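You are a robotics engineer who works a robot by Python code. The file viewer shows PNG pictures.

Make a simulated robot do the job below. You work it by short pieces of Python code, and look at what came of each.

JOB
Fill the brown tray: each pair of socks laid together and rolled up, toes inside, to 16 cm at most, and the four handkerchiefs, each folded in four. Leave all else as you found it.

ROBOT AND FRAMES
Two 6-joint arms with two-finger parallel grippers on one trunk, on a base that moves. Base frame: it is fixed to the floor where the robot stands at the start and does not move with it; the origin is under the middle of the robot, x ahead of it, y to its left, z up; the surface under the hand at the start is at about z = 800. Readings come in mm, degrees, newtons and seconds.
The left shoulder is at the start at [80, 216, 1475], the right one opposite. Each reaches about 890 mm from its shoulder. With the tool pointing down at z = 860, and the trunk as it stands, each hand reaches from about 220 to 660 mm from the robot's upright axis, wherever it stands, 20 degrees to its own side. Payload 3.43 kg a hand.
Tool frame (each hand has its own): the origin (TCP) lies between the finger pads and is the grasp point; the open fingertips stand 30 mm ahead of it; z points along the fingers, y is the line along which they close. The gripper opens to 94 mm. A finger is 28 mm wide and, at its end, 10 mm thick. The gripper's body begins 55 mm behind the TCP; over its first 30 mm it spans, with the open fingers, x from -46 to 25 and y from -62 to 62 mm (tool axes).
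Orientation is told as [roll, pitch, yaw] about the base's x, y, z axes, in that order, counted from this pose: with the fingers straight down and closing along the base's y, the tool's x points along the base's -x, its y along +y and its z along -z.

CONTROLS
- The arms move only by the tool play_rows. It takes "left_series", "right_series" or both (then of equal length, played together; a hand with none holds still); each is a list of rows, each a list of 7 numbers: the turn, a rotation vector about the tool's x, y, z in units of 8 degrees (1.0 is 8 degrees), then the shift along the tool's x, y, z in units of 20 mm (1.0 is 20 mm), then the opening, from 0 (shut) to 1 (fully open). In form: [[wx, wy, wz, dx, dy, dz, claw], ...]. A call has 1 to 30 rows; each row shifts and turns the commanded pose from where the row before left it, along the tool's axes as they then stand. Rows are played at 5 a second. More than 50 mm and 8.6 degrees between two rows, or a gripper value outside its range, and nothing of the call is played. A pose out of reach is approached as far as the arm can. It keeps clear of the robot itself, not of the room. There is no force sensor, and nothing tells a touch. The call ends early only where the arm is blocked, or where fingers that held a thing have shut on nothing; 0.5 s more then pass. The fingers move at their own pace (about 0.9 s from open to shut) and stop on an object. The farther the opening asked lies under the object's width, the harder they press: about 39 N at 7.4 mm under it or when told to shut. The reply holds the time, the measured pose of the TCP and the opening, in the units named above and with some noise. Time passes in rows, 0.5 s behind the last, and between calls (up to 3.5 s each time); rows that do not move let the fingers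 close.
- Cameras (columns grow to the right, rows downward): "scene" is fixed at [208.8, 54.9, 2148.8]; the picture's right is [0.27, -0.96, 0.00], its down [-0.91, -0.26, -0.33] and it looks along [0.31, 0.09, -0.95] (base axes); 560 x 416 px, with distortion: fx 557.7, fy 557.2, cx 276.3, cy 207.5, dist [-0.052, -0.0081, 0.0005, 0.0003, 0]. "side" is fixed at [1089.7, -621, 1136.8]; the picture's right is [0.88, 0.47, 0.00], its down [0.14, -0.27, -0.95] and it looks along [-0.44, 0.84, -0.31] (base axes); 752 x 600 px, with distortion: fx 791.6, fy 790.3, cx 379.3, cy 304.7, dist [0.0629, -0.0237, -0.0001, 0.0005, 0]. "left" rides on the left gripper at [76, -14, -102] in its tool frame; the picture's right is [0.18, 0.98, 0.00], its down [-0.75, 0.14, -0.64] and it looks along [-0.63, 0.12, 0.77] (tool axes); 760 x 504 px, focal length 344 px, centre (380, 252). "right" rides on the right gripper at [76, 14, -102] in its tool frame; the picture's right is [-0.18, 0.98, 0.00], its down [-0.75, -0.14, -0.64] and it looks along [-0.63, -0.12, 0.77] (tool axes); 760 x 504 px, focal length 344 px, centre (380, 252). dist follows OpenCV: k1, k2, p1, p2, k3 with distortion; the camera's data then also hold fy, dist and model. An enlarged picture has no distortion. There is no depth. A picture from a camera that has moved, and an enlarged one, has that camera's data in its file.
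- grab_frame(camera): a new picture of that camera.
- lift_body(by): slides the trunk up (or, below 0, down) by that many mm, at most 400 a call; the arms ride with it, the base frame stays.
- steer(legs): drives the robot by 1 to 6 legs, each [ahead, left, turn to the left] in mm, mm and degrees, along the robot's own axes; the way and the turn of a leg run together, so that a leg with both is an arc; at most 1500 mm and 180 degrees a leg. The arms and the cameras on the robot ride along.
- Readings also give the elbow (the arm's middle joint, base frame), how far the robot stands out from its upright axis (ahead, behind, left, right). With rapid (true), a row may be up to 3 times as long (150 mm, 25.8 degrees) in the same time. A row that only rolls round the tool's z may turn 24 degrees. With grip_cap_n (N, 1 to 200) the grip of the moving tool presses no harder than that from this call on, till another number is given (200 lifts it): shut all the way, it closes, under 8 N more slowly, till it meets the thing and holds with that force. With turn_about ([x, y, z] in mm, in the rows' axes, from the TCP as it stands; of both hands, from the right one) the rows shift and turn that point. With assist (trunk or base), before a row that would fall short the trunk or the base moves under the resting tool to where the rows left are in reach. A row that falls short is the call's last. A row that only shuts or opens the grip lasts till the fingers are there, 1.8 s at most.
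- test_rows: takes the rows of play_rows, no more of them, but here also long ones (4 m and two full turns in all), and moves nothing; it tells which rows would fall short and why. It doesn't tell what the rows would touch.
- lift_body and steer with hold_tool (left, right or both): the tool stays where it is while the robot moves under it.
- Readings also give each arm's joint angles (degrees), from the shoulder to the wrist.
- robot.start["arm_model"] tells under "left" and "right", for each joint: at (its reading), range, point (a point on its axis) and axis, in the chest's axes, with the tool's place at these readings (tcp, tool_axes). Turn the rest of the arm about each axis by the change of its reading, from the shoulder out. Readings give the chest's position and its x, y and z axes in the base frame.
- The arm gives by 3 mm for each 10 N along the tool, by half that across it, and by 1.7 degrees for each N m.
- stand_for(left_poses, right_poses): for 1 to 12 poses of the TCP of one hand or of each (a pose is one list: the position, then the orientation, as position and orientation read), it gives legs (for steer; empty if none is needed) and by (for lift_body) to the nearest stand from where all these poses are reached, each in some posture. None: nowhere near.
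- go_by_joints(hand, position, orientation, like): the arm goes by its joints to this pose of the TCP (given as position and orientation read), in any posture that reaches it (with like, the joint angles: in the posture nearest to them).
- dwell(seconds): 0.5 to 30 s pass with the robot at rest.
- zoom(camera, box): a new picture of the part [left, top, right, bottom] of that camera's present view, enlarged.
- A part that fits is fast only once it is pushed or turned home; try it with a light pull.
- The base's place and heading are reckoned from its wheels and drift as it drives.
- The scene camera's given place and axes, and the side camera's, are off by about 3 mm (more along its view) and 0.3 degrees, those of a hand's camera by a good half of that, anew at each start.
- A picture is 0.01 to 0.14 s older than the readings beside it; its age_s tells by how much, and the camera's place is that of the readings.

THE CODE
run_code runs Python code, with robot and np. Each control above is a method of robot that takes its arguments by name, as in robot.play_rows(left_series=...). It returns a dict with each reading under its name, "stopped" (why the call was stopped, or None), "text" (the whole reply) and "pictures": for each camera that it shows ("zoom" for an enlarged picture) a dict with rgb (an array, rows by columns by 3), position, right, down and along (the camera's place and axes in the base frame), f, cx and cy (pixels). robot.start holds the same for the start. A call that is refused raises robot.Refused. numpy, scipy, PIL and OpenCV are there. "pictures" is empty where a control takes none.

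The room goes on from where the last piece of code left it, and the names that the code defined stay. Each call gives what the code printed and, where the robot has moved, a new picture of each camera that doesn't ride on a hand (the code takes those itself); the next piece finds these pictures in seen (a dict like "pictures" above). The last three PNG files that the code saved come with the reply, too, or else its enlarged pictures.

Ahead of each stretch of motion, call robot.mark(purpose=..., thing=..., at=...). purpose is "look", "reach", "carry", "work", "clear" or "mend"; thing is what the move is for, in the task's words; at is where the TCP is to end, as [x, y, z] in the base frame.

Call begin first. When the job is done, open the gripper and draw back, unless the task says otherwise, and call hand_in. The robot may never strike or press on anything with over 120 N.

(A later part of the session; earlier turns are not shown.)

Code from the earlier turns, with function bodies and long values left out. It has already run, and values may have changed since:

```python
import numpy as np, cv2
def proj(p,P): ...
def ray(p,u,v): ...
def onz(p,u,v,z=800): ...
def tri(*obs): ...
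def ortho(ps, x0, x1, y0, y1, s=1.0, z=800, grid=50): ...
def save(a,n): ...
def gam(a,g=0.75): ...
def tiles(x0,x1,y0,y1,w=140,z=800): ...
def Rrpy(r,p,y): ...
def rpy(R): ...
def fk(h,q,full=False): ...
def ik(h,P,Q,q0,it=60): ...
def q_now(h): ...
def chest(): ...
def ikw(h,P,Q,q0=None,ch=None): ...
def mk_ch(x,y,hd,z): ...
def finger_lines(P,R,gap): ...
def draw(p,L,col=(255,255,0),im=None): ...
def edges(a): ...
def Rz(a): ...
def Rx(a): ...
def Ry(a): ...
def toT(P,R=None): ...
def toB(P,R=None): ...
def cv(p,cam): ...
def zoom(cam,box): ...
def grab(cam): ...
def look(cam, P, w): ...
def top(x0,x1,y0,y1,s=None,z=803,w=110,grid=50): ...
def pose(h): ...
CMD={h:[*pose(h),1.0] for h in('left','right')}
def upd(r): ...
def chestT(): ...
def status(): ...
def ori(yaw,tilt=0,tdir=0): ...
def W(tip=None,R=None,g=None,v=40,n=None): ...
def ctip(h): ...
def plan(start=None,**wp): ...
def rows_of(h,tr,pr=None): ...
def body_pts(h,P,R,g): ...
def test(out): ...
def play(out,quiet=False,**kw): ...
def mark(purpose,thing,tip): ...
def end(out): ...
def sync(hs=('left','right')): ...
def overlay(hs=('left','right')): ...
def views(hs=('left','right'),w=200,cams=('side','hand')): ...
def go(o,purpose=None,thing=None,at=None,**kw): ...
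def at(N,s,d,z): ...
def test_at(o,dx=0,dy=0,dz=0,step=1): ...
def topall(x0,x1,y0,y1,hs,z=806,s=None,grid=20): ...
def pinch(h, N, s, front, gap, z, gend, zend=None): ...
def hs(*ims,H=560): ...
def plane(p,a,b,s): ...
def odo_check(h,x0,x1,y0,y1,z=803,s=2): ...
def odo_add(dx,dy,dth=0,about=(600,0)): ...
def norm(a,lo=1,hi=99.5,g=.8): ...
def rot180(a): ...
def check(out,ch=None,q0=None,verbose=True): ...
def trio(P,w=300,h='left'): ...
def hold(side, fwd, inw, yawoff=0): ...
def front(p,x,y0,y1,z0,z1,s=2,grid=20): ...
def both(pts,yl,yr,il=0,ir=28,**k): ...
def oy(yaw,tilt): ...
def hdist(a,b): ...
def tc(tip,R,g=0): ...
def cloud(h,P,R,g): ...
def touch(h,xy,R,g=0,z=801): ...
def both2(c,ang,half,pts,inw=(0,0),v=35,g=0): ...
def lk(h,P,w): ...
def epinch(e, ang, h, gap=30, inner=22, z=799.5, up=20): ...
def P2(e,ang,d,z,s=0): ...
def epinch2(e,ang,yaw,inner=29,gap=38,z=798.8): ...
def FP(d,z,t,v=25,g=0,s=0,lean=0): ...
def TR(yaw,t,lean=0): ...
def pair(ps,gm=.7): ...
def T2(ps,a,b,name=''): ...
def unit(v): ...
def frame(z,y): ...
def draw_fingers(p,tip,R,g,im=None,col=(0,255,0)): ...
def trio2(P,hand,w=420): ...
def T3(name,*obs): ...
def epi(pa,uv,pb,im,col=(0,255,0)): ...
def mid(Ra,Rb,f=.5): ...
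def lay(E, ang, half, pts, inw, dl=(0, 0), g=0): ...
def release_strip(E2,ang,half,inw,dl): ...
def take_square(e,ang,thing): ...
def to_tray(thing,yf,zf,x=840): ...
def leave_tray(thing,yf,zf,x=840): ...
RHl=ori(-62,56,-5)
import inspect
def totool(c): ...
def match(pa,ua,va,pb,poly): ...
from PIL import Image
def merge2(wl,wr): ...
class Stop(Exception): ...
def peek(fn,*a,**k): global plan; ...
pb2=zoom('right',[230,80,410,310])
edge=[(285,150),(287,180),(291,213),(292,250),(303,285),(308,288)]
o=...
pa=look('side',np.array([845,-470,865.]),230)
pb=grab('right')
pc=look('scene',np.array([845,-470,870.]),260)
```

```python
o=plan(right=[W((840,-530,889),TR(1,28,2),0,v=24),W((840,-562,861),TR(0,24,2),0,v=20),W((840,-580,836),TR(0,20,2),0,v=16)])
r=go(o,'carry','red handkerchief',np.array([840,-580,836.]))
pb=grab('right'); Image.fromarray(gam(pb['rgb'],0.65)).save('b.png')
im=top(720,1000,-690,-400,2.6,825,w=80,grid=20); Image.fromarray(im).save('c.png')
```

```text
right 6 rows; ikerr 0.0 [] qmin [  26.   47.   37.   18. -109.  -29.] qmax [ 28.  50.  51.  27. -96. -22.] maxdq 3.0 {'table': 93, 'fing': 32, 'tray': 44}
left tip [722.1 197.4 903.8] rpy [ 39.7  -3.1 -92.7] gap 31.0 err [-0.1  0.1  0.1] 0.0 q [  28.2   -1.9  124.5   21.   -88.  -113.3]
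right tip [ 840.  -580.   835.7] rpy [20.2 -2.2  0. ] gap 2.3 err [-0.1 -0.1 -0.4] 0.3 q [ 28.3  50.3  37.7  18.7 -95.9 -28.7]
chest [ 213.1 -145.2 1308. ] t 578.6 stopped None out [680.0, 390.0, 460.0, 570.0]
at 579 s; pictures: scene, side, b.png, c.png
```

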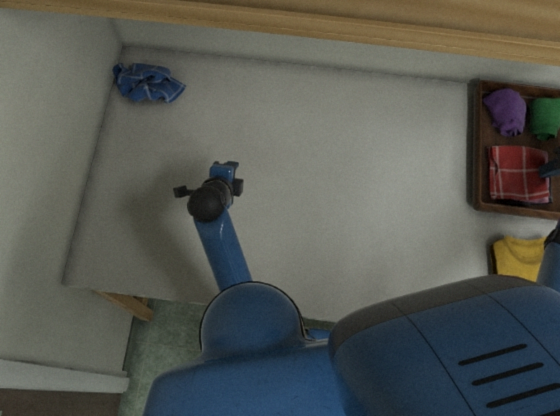

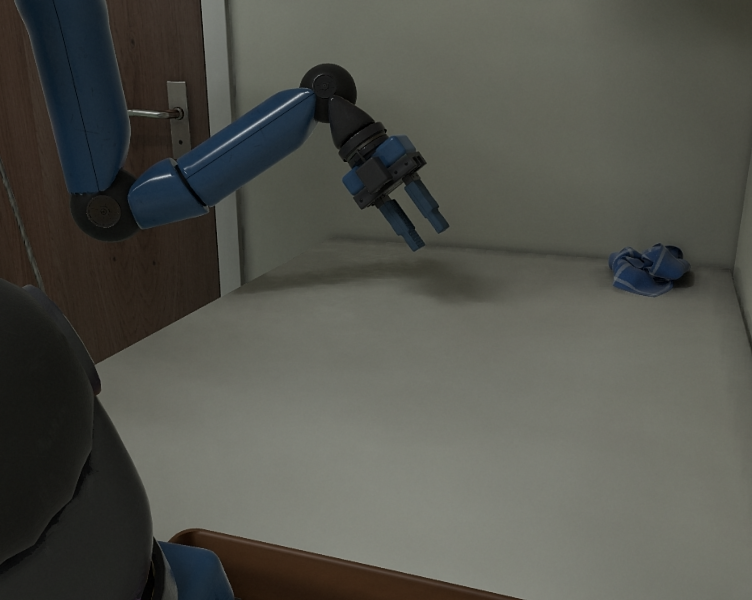

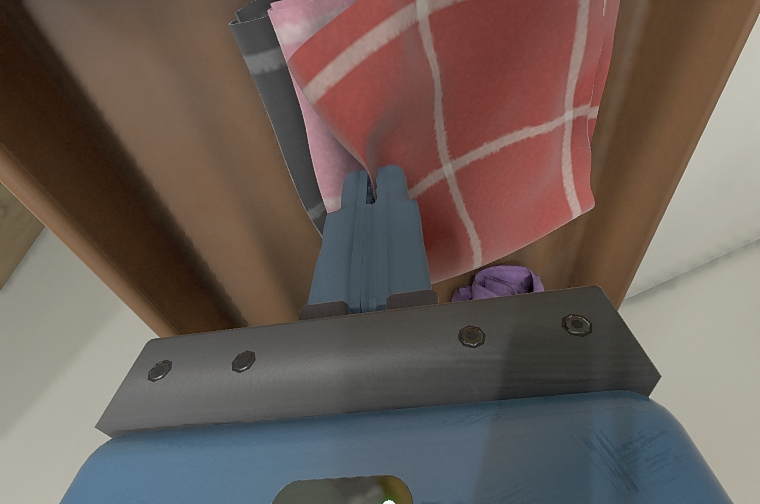

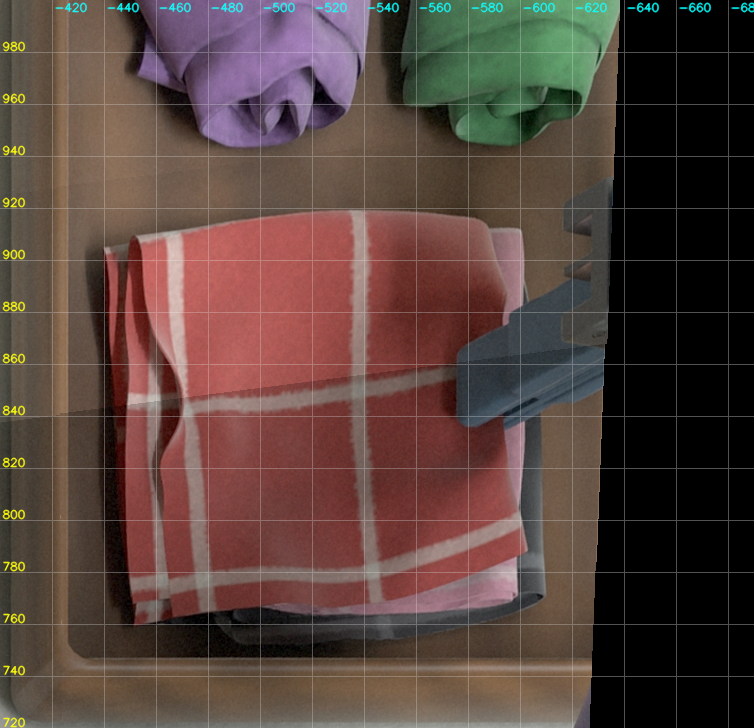

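```python
leave_tray('red handkerchief',-584,834)
pb=grab('right'); Image.fromarray(gam(pb['rgb'],0.65)).save('b.png')
```

```text
right 10 rows; ikerr 0.0 [] qmin [  19.   25.   38.    6. -108.  -29.] qmax [ 28.  50.  99.  16. -95. -26.] maxdq 12.0 {'table': 91, 'fing': 25, 'tray': 42}
left tip [722.  197.2 903.8] rpy [ 39.7  -3.1 -92.7] gap 31.0 err [-0.1 -0.1  0.1] 0.0 q [  28.2   -1.9  124.5   21.   -88.  -113.3]
right tip [ 799.8 -520.   914.8] rpy [ -3.7 -16.6  12.6] gap 28.4 err [-0.2 -0.  -0.2] 0.1 q [  19.1   24.4   99.5    5.9 -107.7  -29.2]
chest [ 213.1 -145.4 1308. ] t 581.4 stopped None out [610.0, 390.0, 460.0, 420.0]
at 581 s; pictures: scene, side, c.png, b.png
```

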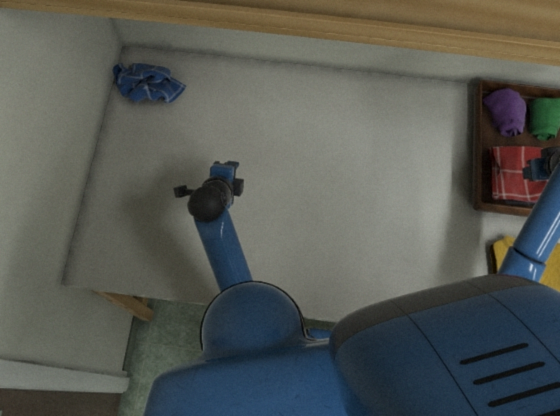

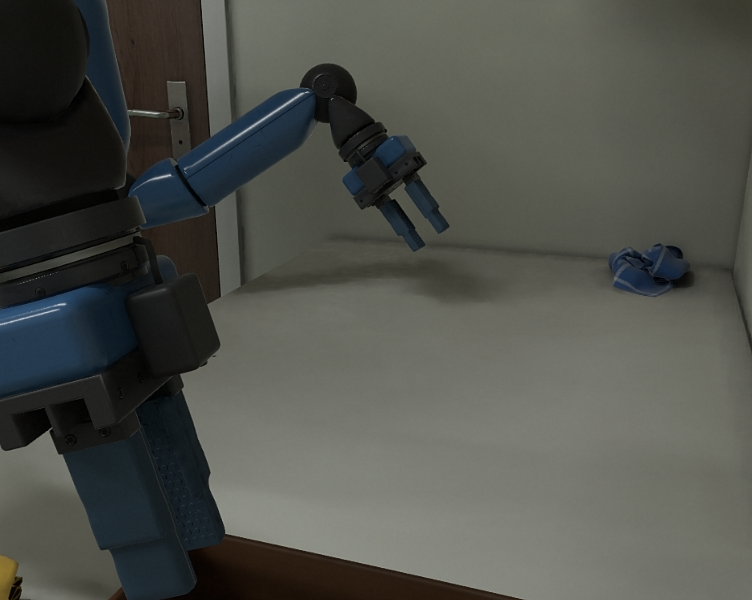

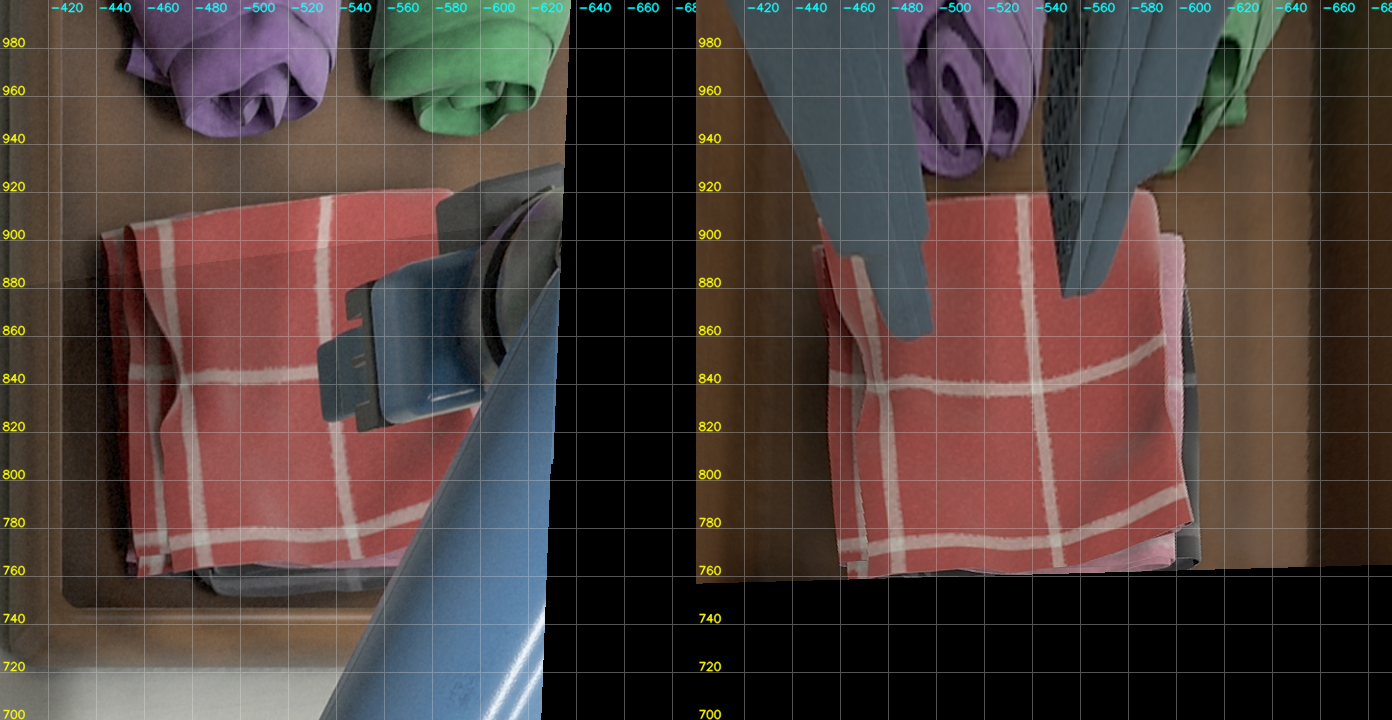

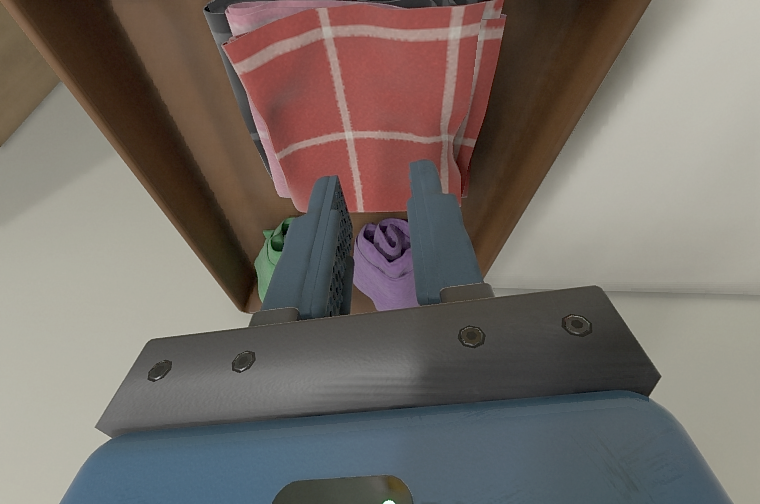

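```python
Pb=np.array([995,480,815.])
pa=look('side',Pb,260); pc=look('scene',Pb,270)
Image.fromarray(gam(pa['rgb'],0.6)).save('a.png')
im=top(900,1110,350,610,4.0,803,w=70,grid=20); Image.fromarray(gam(im,0.8)).save('c.png')
Image.fromarray(cv2.resize(gam(pc['rgb'],0.6),None,fx=1.6,fy=1.6,interpolation=cv2.INTER_CUBIC)).save('b.png')
```

```text
at 581 s; pictures: a.png, c.png, b.png
```

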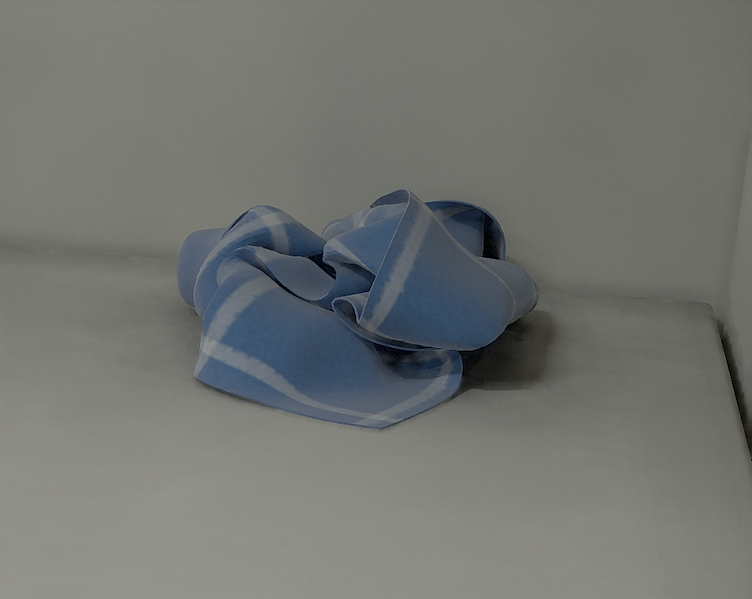

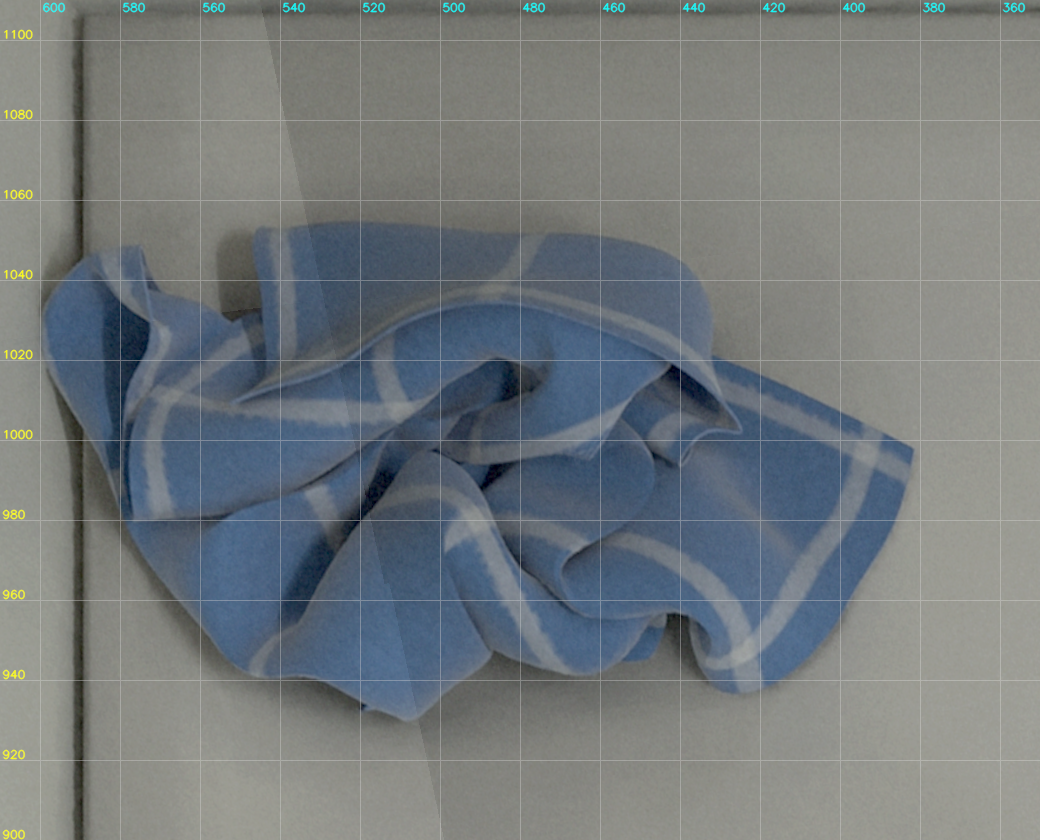

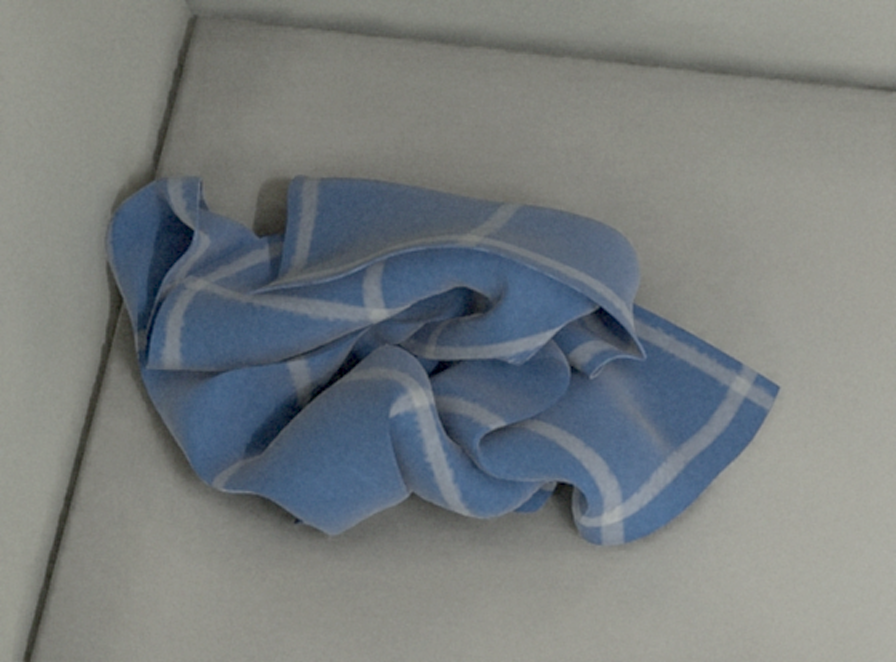

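```python
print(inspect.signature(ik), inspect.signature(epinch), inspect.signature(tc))
for w in epinch((997,381),112,22): print(None if w['tip'] is None else np.round(w['tip'],1), None if w['R'] is None else (np.round(w['R'][:,2],2),np.round(w['R'][:,1],2)),w['g'],w['v'],w['n'])
c_,A_=chestT()
print(robot.start['arm_model']['left'].keys() if isinstance(robot.start['arm_model']['left'],dict) else robot.start['arm_model']['left'])
am=robot.start['arm_model']['left']
print(str(am)[:1500])
```

```text
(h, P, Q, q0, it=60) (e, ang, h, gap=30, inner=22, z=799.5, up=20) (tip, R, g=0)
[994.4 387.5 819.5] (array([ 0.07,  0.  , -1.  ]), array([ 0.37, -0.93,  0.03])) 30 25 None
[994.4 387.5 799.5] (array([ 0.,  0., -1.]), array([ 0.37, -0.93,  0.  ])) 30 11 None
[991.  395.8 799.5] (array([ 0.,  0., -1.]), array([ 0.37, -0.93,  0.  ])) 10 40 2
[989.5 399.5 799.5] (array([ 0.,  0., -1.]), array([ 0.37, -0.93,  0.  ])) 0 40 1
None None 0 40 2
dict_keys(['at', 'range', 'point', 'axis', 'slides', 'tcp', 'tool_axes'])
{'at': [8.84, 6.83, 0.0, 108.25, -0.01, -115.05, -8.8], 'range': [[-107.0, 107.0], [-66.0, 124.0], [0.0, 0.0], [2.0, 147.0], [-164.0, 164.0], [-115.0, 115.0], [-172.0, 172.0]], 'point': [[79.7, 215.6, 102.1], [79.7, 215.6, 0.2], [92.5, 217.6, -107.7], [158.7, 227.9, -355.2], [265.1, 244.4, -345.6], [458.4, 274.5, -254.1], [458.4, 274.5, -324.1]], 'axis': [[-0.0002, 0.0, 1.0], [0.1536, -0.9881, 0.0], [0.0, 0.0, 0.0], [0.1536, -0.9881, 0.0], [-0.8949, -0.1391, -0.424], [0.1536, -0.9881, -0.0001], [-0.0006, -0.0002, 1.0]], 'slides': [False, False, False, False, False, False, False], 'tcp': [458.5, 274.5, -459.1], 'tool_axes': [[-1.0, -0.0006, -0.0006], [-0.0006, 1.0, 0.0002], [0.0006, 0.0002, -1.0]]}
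at 581 s; pictures: none, as the robot has not moved
```

```python
def reach_d(tip,R,cy,cz=1308,cx=213.5,side=1):
    sh=np.array([cx+79.7,cy+side*215.6,cz]); wr_=np.array(tip)-235*R[:,2]
    return np.linalg.norm(wr_-sh)
print('ref right at tray', reach_d((840,-580,835.7),TR(0,20,2),-145,side=-1))
for cy in (-35,0,50,100):
    for cz in (1308,1260):
        print(cy,cz,[(th,int(reach_d((993,392,803),ori(202,th,22),cy,cz))) for th in (12,16,20,24,28,32,36)])
print(np.round(ori(202,20,22),2))
```

```text
ref right at tray 666.1774185303326
-35 1308 [(12, 735), (16, 722), (20, 710), (24, 699), (28, 688), (32, 679), (36, 671)]
-35 1260 [(12, 719), (16, 705), (20, 692), (24, 680), (28, 669), (32, 659), (36, 650)]
0 1308 [(12, 727), (16, 714), (20, 702), (24, 691), (28, 681), (32, 672), (36, 664)]
0 1260 [(12, 710), (16, 697), (20, 684), (24, 672), (28, 661), (32, 651), (36, 643)]
50 1308 [(12, 718), (16, 705), (20, 693), (24, 682), (28, 672), (32, 664), (36, 656)]
50 1260 [(12, 701), (16, 687), (20, 675), (24, 663), (28, 653), (32, 643), (36, 635)]
100 1308 [(12, 712), (16, 699), (20, 688), (24, 677), (28, 668), (32, 660), (36, 653)]
100 1260 [(12, 695), (16, 682), (20, 669), (24, 658), (28, 648), (32, 639), (36, 631)]
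[[ 0.87  0.37  0.32]
 [ 0.35 -0.93  0.13]
 [ 0.34  0.   -0.94]]
at 581 s; pictures: none, as the robot has not moved
```

```python
k=1.6
cb=T3('corner',(pa,385,428),(pc,779/k,386/k))
T3('loop',(pa,333,301),(pc,593/k,378/k))
T3('loop2',(pa,362,324),(pc,645/k,357/k))
T3('edgeB stripe',(pa,196,379),(pc,612/k,545/k))
T3('edgeA',(pa,461,385),(pc,640/k,307/k))
T3('top',(pa,408,190),(pc,262/k,290/k))
```

```text
corner [1000.2  382.9  798.9] [0.1 0.1]
loop [979.9 431.9 826.6] [0.2 0.2]
loop2 [990.3 418.5 823.5] [0.4 0.4]
edgeB stripe [939.3 423.6 798.2] [0.2 0.2]
edgeA [1022.   430.3  801.6] [1. 1.]
top [996.  534.6 839.9] [5.8 5.8]
at 581 s; pictures: none, as the robot has not moved
```

```python
mark('reach','blue handkerchief',np.array([995,390,805.]))
r=robot.steer(legs=[[-1.5,195,0]]); upd(r); sync(); status()
YB=chestT()[0][1]; DY=YB+145; print(YB,DY)
bis=113.6; th=24.0
Rb=ori(bis+90,th,bis-90)
def lowtip(p,R):  # tip centre for which the low (-x) edge of the fingertips is at p
    return np.array(p,float)+12.5*R[:,0]
cb=(999.0,382.5)
hov=lowtip(P2(cb,bis,6,838,1.5),Rb)+np.array([-12,-5,0]); print(hov)
wl=[W((850,385,890),mid(CMD['left'][1],Rb),30,v=40),W(hov,Rb,28,v=32)]
wr=[W((740,-260,925),ori(9,34,8),26,v=35),W((680,-340+DY,920),ori(5,52,8),24,v=35)]
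o=plan(left=wl,right=wr); check(o); print(test_at(o))
```

```text
left tip [723.8 383.2 904.9] rpy [ 39.7  -3.  -92.9] gap 31.0 err [0. 0. 0.] 0.0 q [  28.2   -1.9  124.5   21.   -88.  -113.3]
right tip [ 799.  -334.5  914. ] rpy [ -3.5 -16.6  12.3] gap 28.4 err [0. 0. 0.] 0.0 q [  19.1   24.5   99.4    5.9 -107.7  -29.2]
chest [ 213.6   41.2 1308. ] t 583.2 stopped None out [610.0, 390.0, 460.0, 420.0]
41.184556093047554 186.18455609304755
[993.69 386.97 843.08]
left 10 rows; ikerr 0.0 [] qmin [   9.    3.   39.   -6.  -91. -163.] qmax [  26.   50.  120.   18.  -65. -118.] maxdq 18.0 {'table': 83, 'fing': 38, 'wall': 93, 'back': 72}
right 10 rows; ikerr 0.0 [] qmin [   0.  -21.  105.    8. -107.  -28.] qmax [ 19.  21. 137.  15. -65.  -6.] maxdq 8.0 {'table': 83, 'tray': 89}
 hands apart 346
every row is in reach
at 583 s; pictures: scene, side
```

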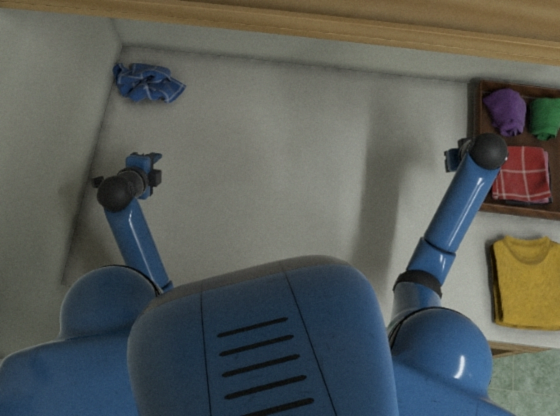

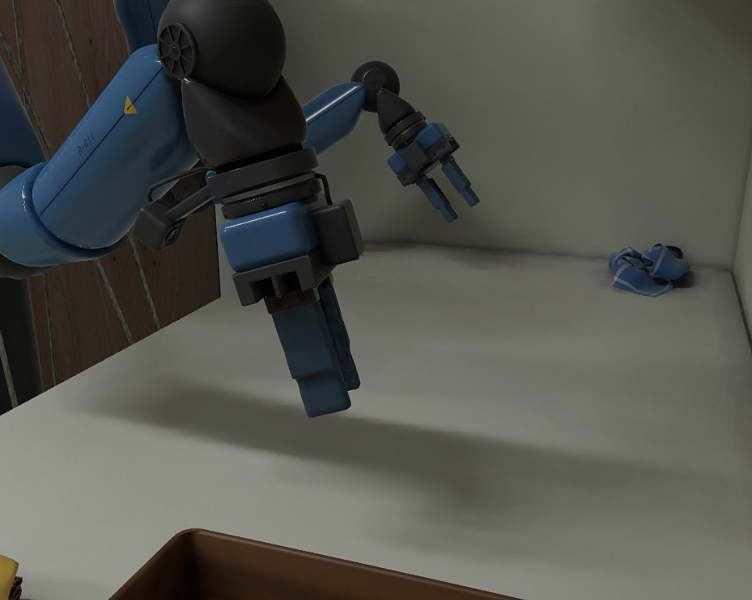

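```python
c_,A_=chestT()
th=19.5; Rb2=ori(bis+90,th,bis-90)
ofin=plan(start=None,left=[W(hov,Rb,28),W(lowtip(P2(cb,bis,6,799.5,1.5),Rb2),Rb2,28),W(lowtip(P2(cb,bis,20,799.5,1.5),Rb2),Rb2,0)],right=[wr[0],wr[1],wr[1]])
check(ofin,ch=(c_+np.array([0,0,-100]),A_))
print(reach_d(lowtip(P2(cb,bis,20,799.5,1.5),Rb2),Rb2,41.2,1208))
r=go(o,'reach','blue handkerchief',np.array([995,390,805.]))
r=robot.lift_body(by=-100,hold_tool='both'); upd(r); print(r['stopped']); sync(); status()
pl=zoom('left',[200,0,560,240]); Image.fromarray(gam(pl['rgb'],0.65)).save('b.png')
pa=look('side',np.array([995,400,830.]),220); pc=look('scene',np.array([995,400,830.]),230)
Image.fromarray(gam(pa['rgb'],0.6)).save('a.png'); Image.fromarray(gam(pc['rgb'],0.6)).save('c.png')
```

```text
left 14 rows; ikerr 0.0 [] qmin [  10.   15.   36.   -6. -106. -166.] qmax [  24.   57.  125.   18.  -74. -112.] maxdq 9.0 {'table': 2, 'fing': 0, 'wall': 93, 'back': 51}
right 14 rows; ikerr 35.1 [0, 1, 2, 3, 4, 5, 6, 7, 8, 12, 13] qmin [   0.  -10.  107.    7. -115.  -27.] qmax [ 20.  33. 147.  16. -89.  -3.] maxdq 9.0 {'table': -11, 'tray': 81}
 hands apart 346
671.3369724053629
left 10 rows; ikerr 0.0 [] qmin [   9.    3.   39.   -6.  -91. -163.] qmax [  26.   50.  120.   18.  -65. -118.] maxdq 18.0 {'table': 83, 'fing': 38, 'wall': 93, 'back': 72}
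right 10 rows; ikerr 0.0 [] qmin [   0.  -21.  105.    8. -107.  -28.] qmax [ 19.  21. 137.  15. -65.  -6.] maxdq 8.0 {'table': 83, 'tray': 89}
 hands apart 346
left tip [993.8 389.7 841.8] rpy [   0.1   23.8 -156.4] gap 28.1 err [ 0.1  2.8 -1.3] 0.2 q [   9.4   49.6   39.2   -6.5  -65.7 -163.6]
right tip [ 680.6 -150.9  920.5] rpy [  3.2 -51.8   3.8] gap 25.4 err [0.6 3.  0.5] 0.4 q [  0.5 -20.8 137.5   7.9 -65.3  -6.5]
chest [ 214.2   45.1 1308. ] t 585.6 stopped None out [800.0, 390.0, 400.0, 370.0]
None
left tip [994.4 389.9 842.7] rpy [   0.3   24.  -156.1] gap 28.1 err [0. 0. 0.] 0.0 q [   9.5   48.9   51.6   -6.   -77.2 -164.7]
right tip [ 680.8 -151.   921.2] rpy [  3.3 -51.8   3.8] gap 25.4 err [0. 0. 0.] 0.0 q [  0.6 -15.  145.7   7.5 -79.3  -4.7]
chest [ 214.2   45.3 1246.9] t 587.1 stopped None out [800.0, 390.0, 400.0, 370.0]
at 587 s; pictures: scene, side, b.png, a.png, c.png
```

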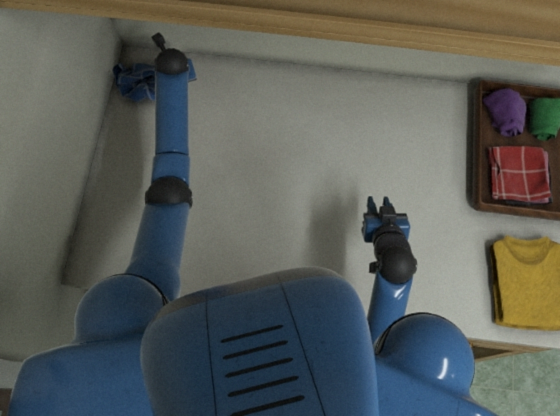

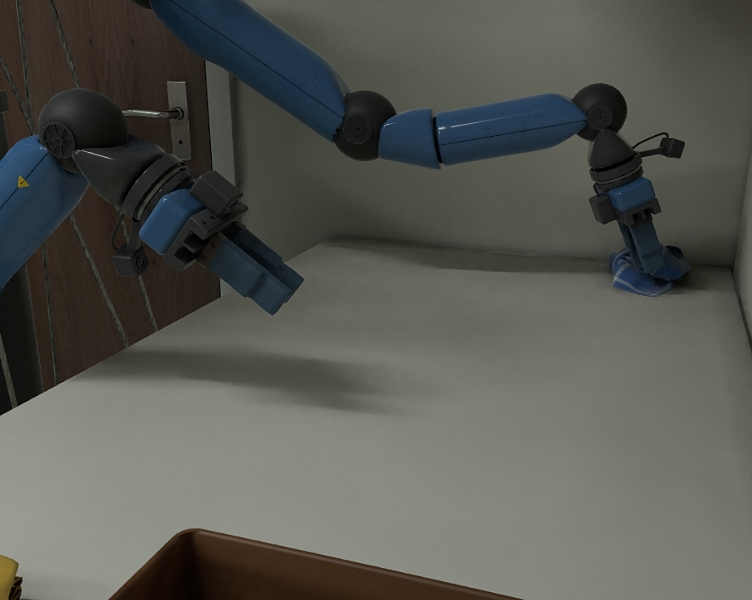

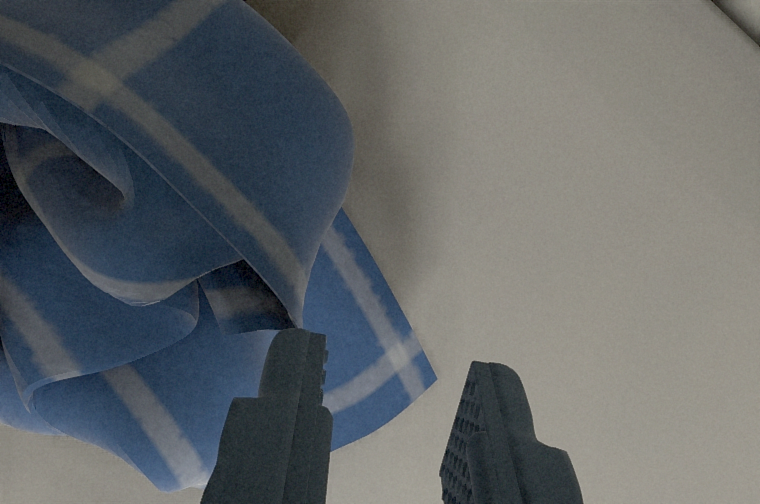

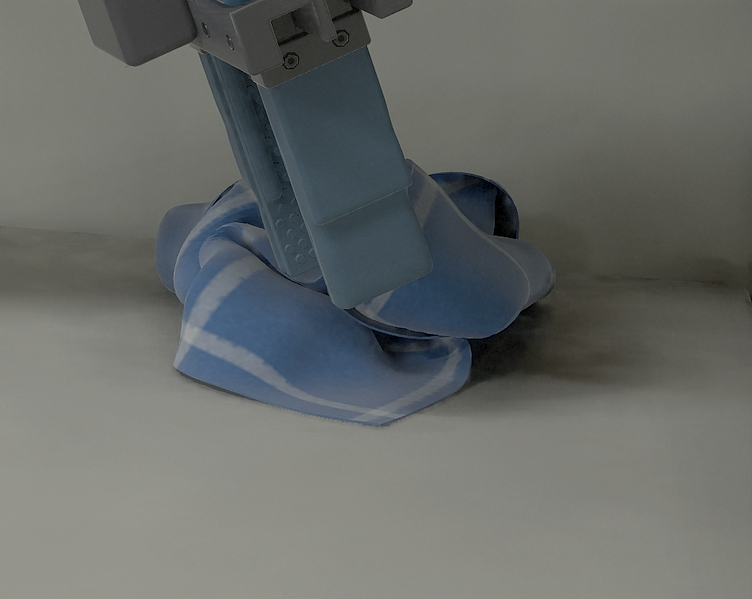

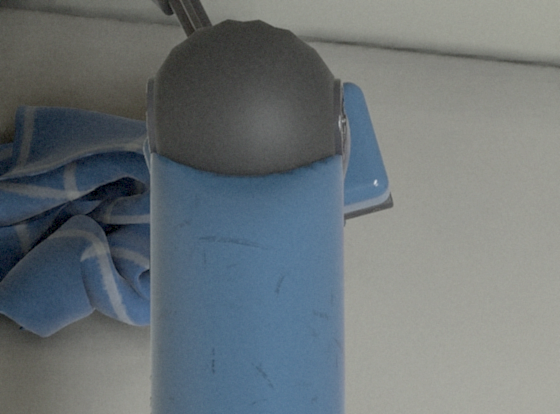

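```python
for z_ in (800.5,802): print(np.round(onz(pl,437,379,z_),1),np.round(onz(pl,343,208,z_),1),np.round(onz(pl,333,451,z_),1))
T3('corner',(pa,386,426),(pl,437,379))
T3('loop2',(pa,346,310),(pl,302,327))
print(check(plan(right=[W((680.8,-151,921.2),None,25)])))
th=21.5; Rb2=ori(bis+90,th,bis-90)
print(reach_d(lowtip(P2(cb,bis,20,799.5,1.5),Rb2),Rb2,45.3,1247))
imf=draw_fingers(pa,np.array([994.4,389.9,842.7]),CMD['left'][1],28.1); Image.fromarray(np.array(imf)).save('a.png')
imf=draw_fingers(pl,np.array([994.4,389.9,842.7]),CMD['left'][1],28.1); Image.fromarray(np.array(imf)).save('b.png')
```

```text
[1005.6  375.2  800.5] [1026.9  418.6  800.5] [974.3 388.2 800.5]
[1005.5  375.5  802. ] [1026.7  418.6  802. ] [974.5 388.3 802. ]
corner [1002.9  375.3  800.7] [2.7 2.7]
loop2 [991.9 411.9 824.2] [5.9 5.9]
right 1 rows; ikerr 0.0 [] qmin [  1. -15. 146.   8. -79.  -5.] qmax [  1. -15. 146.   8. -79.  -5.] maxdq 0.0 {}
{'right': array([  0.64, -14.99, 145.68,   7.55, -79.28,  -4.69])}
675.9160157577447
at 587 s; pictures: a.png, b.png
```

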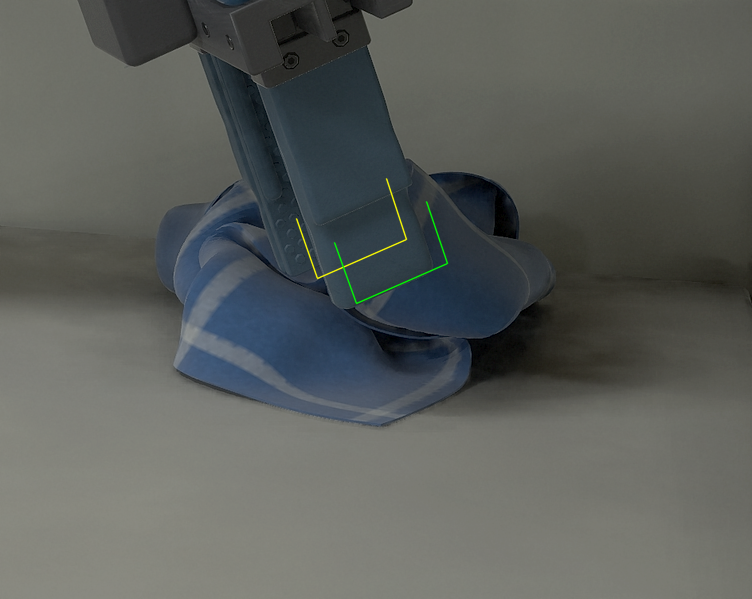

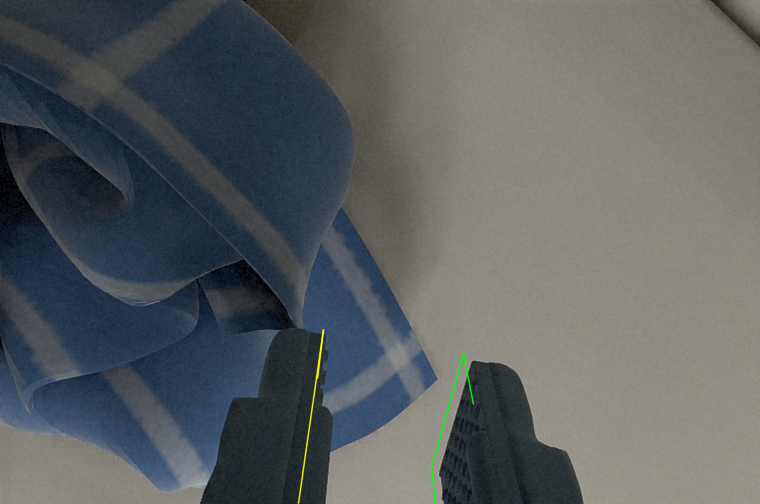

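```python
trr=np.array([680.8,-151,921.2]); Rq=CMD['right'][1]
q1=look('side',trr,120); q2=look('scene',trr,120)
a=np.array(draw_fingers(q1,trr,Rq,25.4)); b=np.array(draw_fingers(q2,trr,Rq,25.4))
Image.fromarray(gam(a,0.7)).save('a.png'); Image.fromarray(gam(b,0.7)).save('b.png')
```

```text
at 587 s; pictures: a.png, b.png
```

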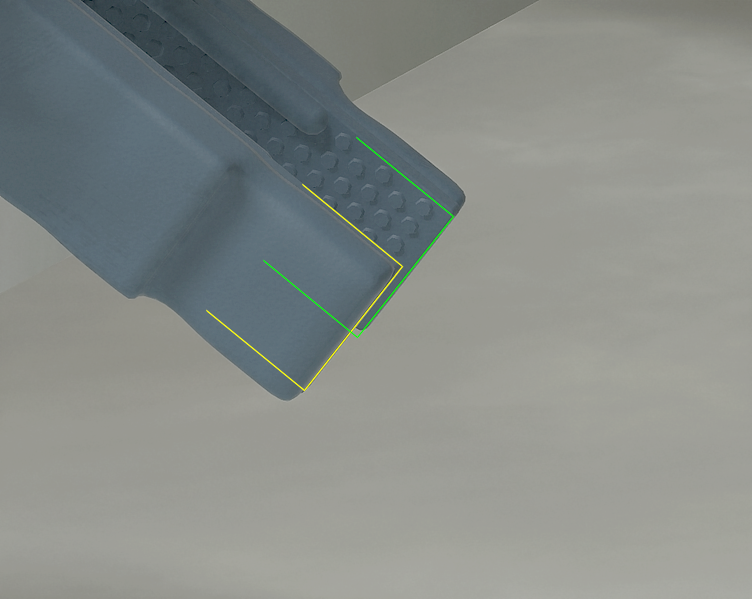

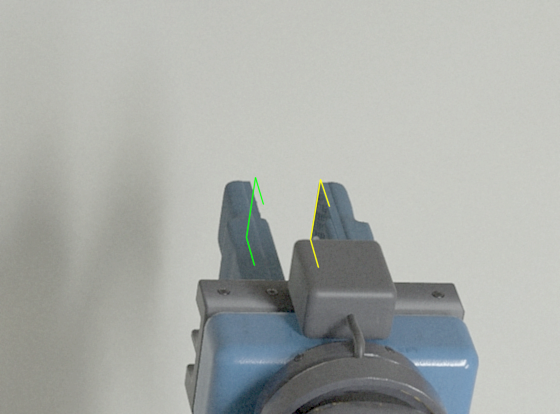

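```python
cb=(1005.5,375.4); bis=112.5; th=21.5; Rb2=ori(bis+90,th,bis-90)
def LT(d_,z_,s_=1.5): return lowtip(P2(cb,bis,d_,z_,s_),Rb2)
o=plan(left=[W(LT(6,816),Rb2,28,v=22),W(LT(6,798.3),Rb2,28,v=9)])
ofull=plan(left=[W(LT(6,816),Rb2,28,v=22),W(LT(6,798.3),Rb2,28,v=9),W(LT(15,798.3),Rb2,10,n=2),W(LT(20,798.3),Rb2,0,n=1),W(None,None,0,n=2)])
check(ofull); print(test_at(ofull))
r=go(o,'reach','blue handkerchief')
pl=zoom('left',[260,60,500,240]); Image.fromarray(gam(pl['rgb'],0.6)).save('b.png')
pa=look('side',np.array([995,400,820.]),160); Image.fromarray(gam(pa['rgb'],0.6)).save('a.png')
```

```text
left 9 rows; ikerr 0.0 [] qmin [   9.   55.   23.   -6.  -70. -166.] qmax [  10.   60.   36.   -5.  -62. -164.] maxdq 8.0 {'table': 65, 'fing': -1, 'back': 47}
every row is in reach
left 4 rows; ikerr 0.0 [] qmin [   9.   55.   23.   -6.  -71. -164.] qmax [   9.   60.   38.   -6.  -62. -164.] maxdq 9.0 {'table': 65, 'fing': -1, 'back': 47}
left tip [1012.1  384.9  806.5] rpy [  -0.2   21.8 -157.7] gap 28.1 err [-0.6 -0.   3.6] 0.4 q [   9.    58.8   26.1   -6.   -64.  -164.3]
right tip [ 679.7 -151.4  921.1] rpy [  3.3 -51.9   3.8] gap 25.4 err [-1.2 -0.4 -0.1] 0.1 q [  0.6 -14.8 146.    7.5 -79.7  -4.7]
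chest [ 212.8   44.6 1244.7] t 588.2 stopped None out [830.0, 390.0, 390.0, 370.0]
at 588 s; pictures: scene, side, b.png, a.png
```

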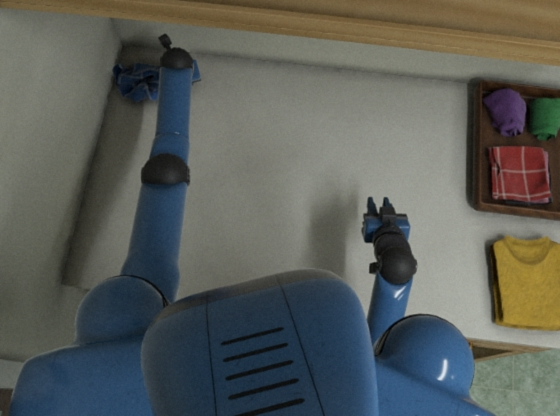

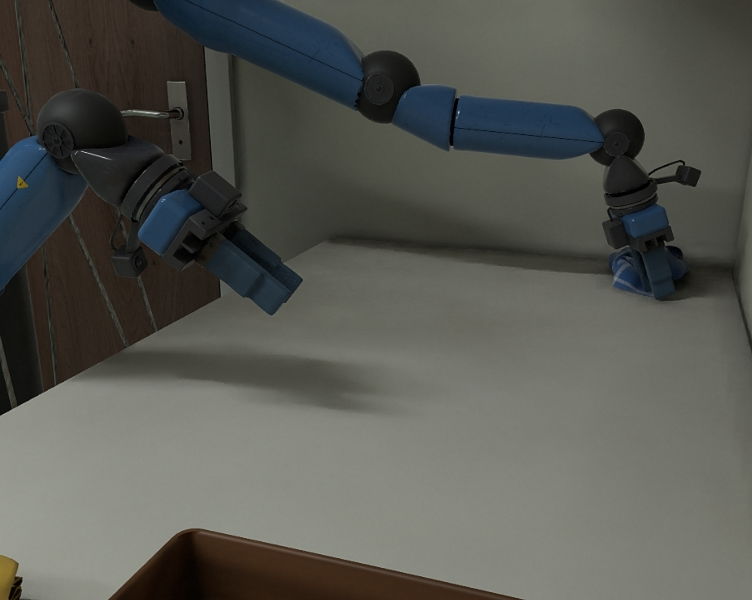

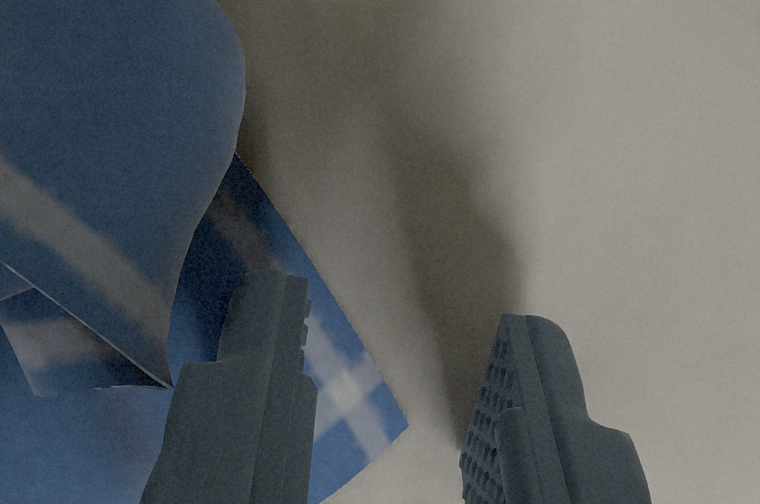

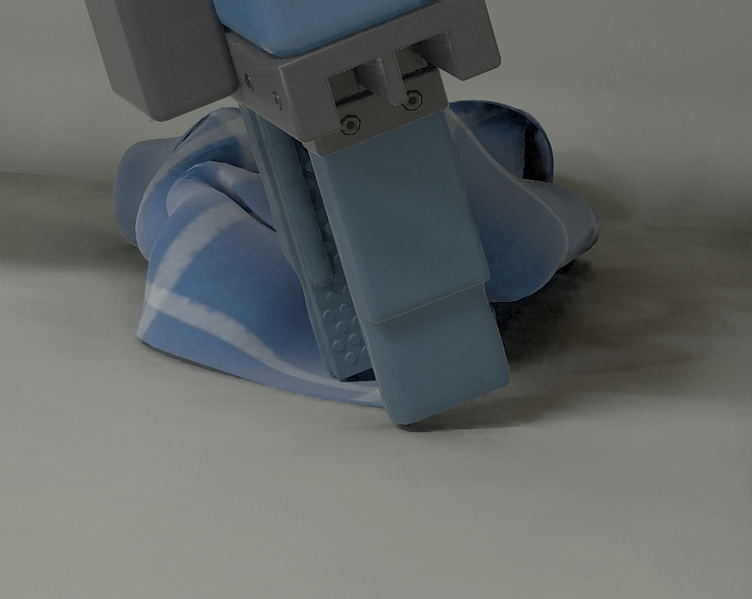

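```python
o=plan(left=[W(LT(15,798.6),Rb2,10,n=2),W(LT(20,798.6),Rb2,0,n=1),W(None,None,0,n=2),W(LT(8,832,10),Rb2,0,v=16)])
r=go(o,'reach','blue handkerchief')
pl=zoom('left',[260,60,500,240]); Image.fromarray(gam(pl['rgb'],0.6)).save('b.png')
pa=look('side',np.array([995,390,835.]),140); Image.fromarray(gam(pa['rgb'],0.6)).save('a.png')
```

```text
left 8 rows; ikerr 0.0 [] qmin [   9.   54.   23.   -6.  -74. -166.] qmax [  10.   60.   41.   -5.  -62. -164.] maxdq 7.0 {'table': 65, 'fing': -1, 'back': 49}
left tip [1003.4  382.9  835.6] rpy [  -0.1   21.6 -157.8] gap 1.7 err [-0.6 -0.6 -1. ] 0.3 q [   9.    53.4   42.4   -5.4  -74.9 -165.5]
right tip [ 680.5 -151.   920.8] rpy [  3.3 -51.8   3.8] gap 25.4 err [-0.3 -0.1 -0.4] 0.0 q [  0.6 -14.8 146.    7.6 -79.7  -4.7]
chest [ 214.    45.2 1244.6] t 590.7 stopped None out [820.0, 390.0, 390.0, 370.0]
at 591 s; pictures: scene, side, b.png, a.png
```

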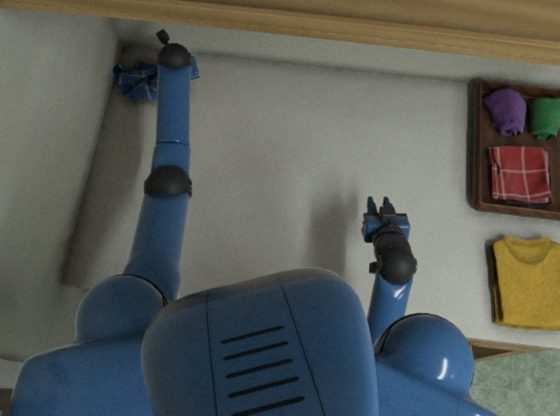

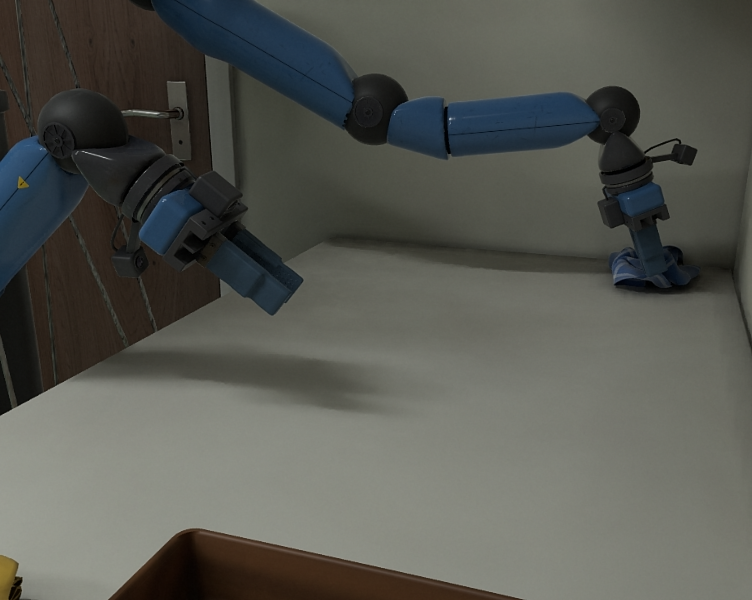

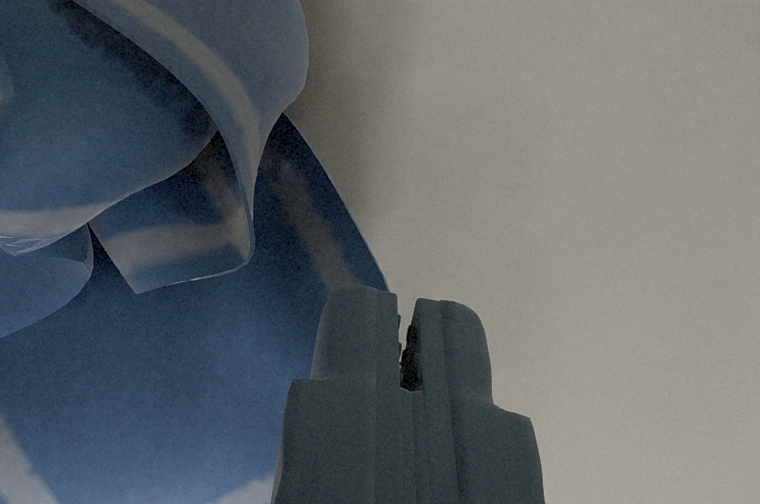

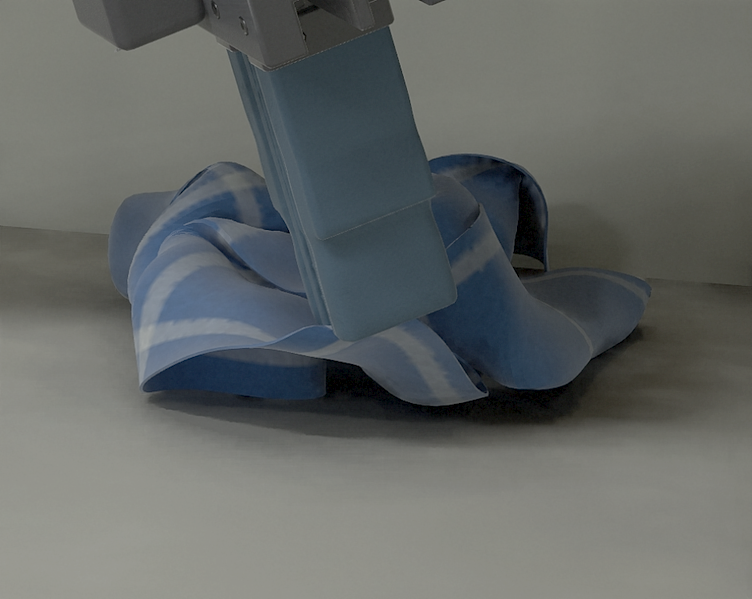

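```python
YB=chestT()[0][1]; DY=YB+145
o=plan(left=[W((935,275,945),mid(Rb2,RHl),0,v=38),W((800,-140+DY,974),RHl,0,v=38)])
check(o)
r=go(o,'carry','blue handkerchief',np.array([800,-140+DY,1210.]))
r=robot.lift_body(by=236,hold_tool='right'); upd(r); print(r['stopped']); sync(); status()
r=robot.dwell(seconds=2.5); upd(r)
pa=look('side',np.array([790,-140+DY,1000.]),540); Image.fromarray(gam(pa['rgb'],0.6)).save('a.png')
pb=grab('right'); Image.fromarray(gam(pb['rgb'],0.6)).save('b.png')
pl=grab('left'); Image.fromarray(gam(pl['rgb'],0.6)).save('c.png')
```

```text
left 14 rows; ikerr 0.0 [] qmin [ -31.   13.   52.  -22.  -94. -160.] qmax [  9.  51. 123.   9. -81. -39.] maxdq 12.0 {'table': 35, 'fing': 52, 'back': 71}
left 14 rows; ikerr 0.0 [] qmin [ -31.   13.   52.  -22.  -94. -160.] qmax [  9.  51. 123.   9. -81. -39.] maxdq 12.0 {'table': 35, 'fing': 52, 'back': 71}
left tip [799.   49.9 972.7] rpy [ 51.2 -26.8 -75.2] gap 1.7 err [-1.  -0.2 -1.3] 0.2 q [-31.3  13.  123.4 -22.3 -84.  -38.8]
right tip [ 680.7 -150.8  920.5] rpy [  3.3 -51.8   3.9] gap 25.4 err [-0.2  0.1 -0.7] 0.1 q [  0.6 -14.8 145.9   7.6 -79.7  -4.7]
chest [ 214.2   45.4 1244.6] t 594.7 stopped None out [590.0, 390.0, 350.0, 370.0]
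None
left tip [ 799.1   49.5 1208.2] rpy [ 51.2 -26.7 -75.1] gap 1.7 err [0. 0. 0.] 0.0 q [-31.3  13.  123.3 -22.4 -84.  -38.6]
right tip [ 680.2 -151.2  919.9] rpy [  3.3 -51.9   3.8] gap 25.4 err [0. 0. 0.] 0.0 q [  0.7 -22.8 107.3  13.6 -33.7 -14.7]
chest [ 214.    45.3 1480.5] t 598.6 stopped None out [590.0, 390.0, 350.0, 370.0]
at 602 s; pictures: scene, side, a.png, b.png, c.png
```

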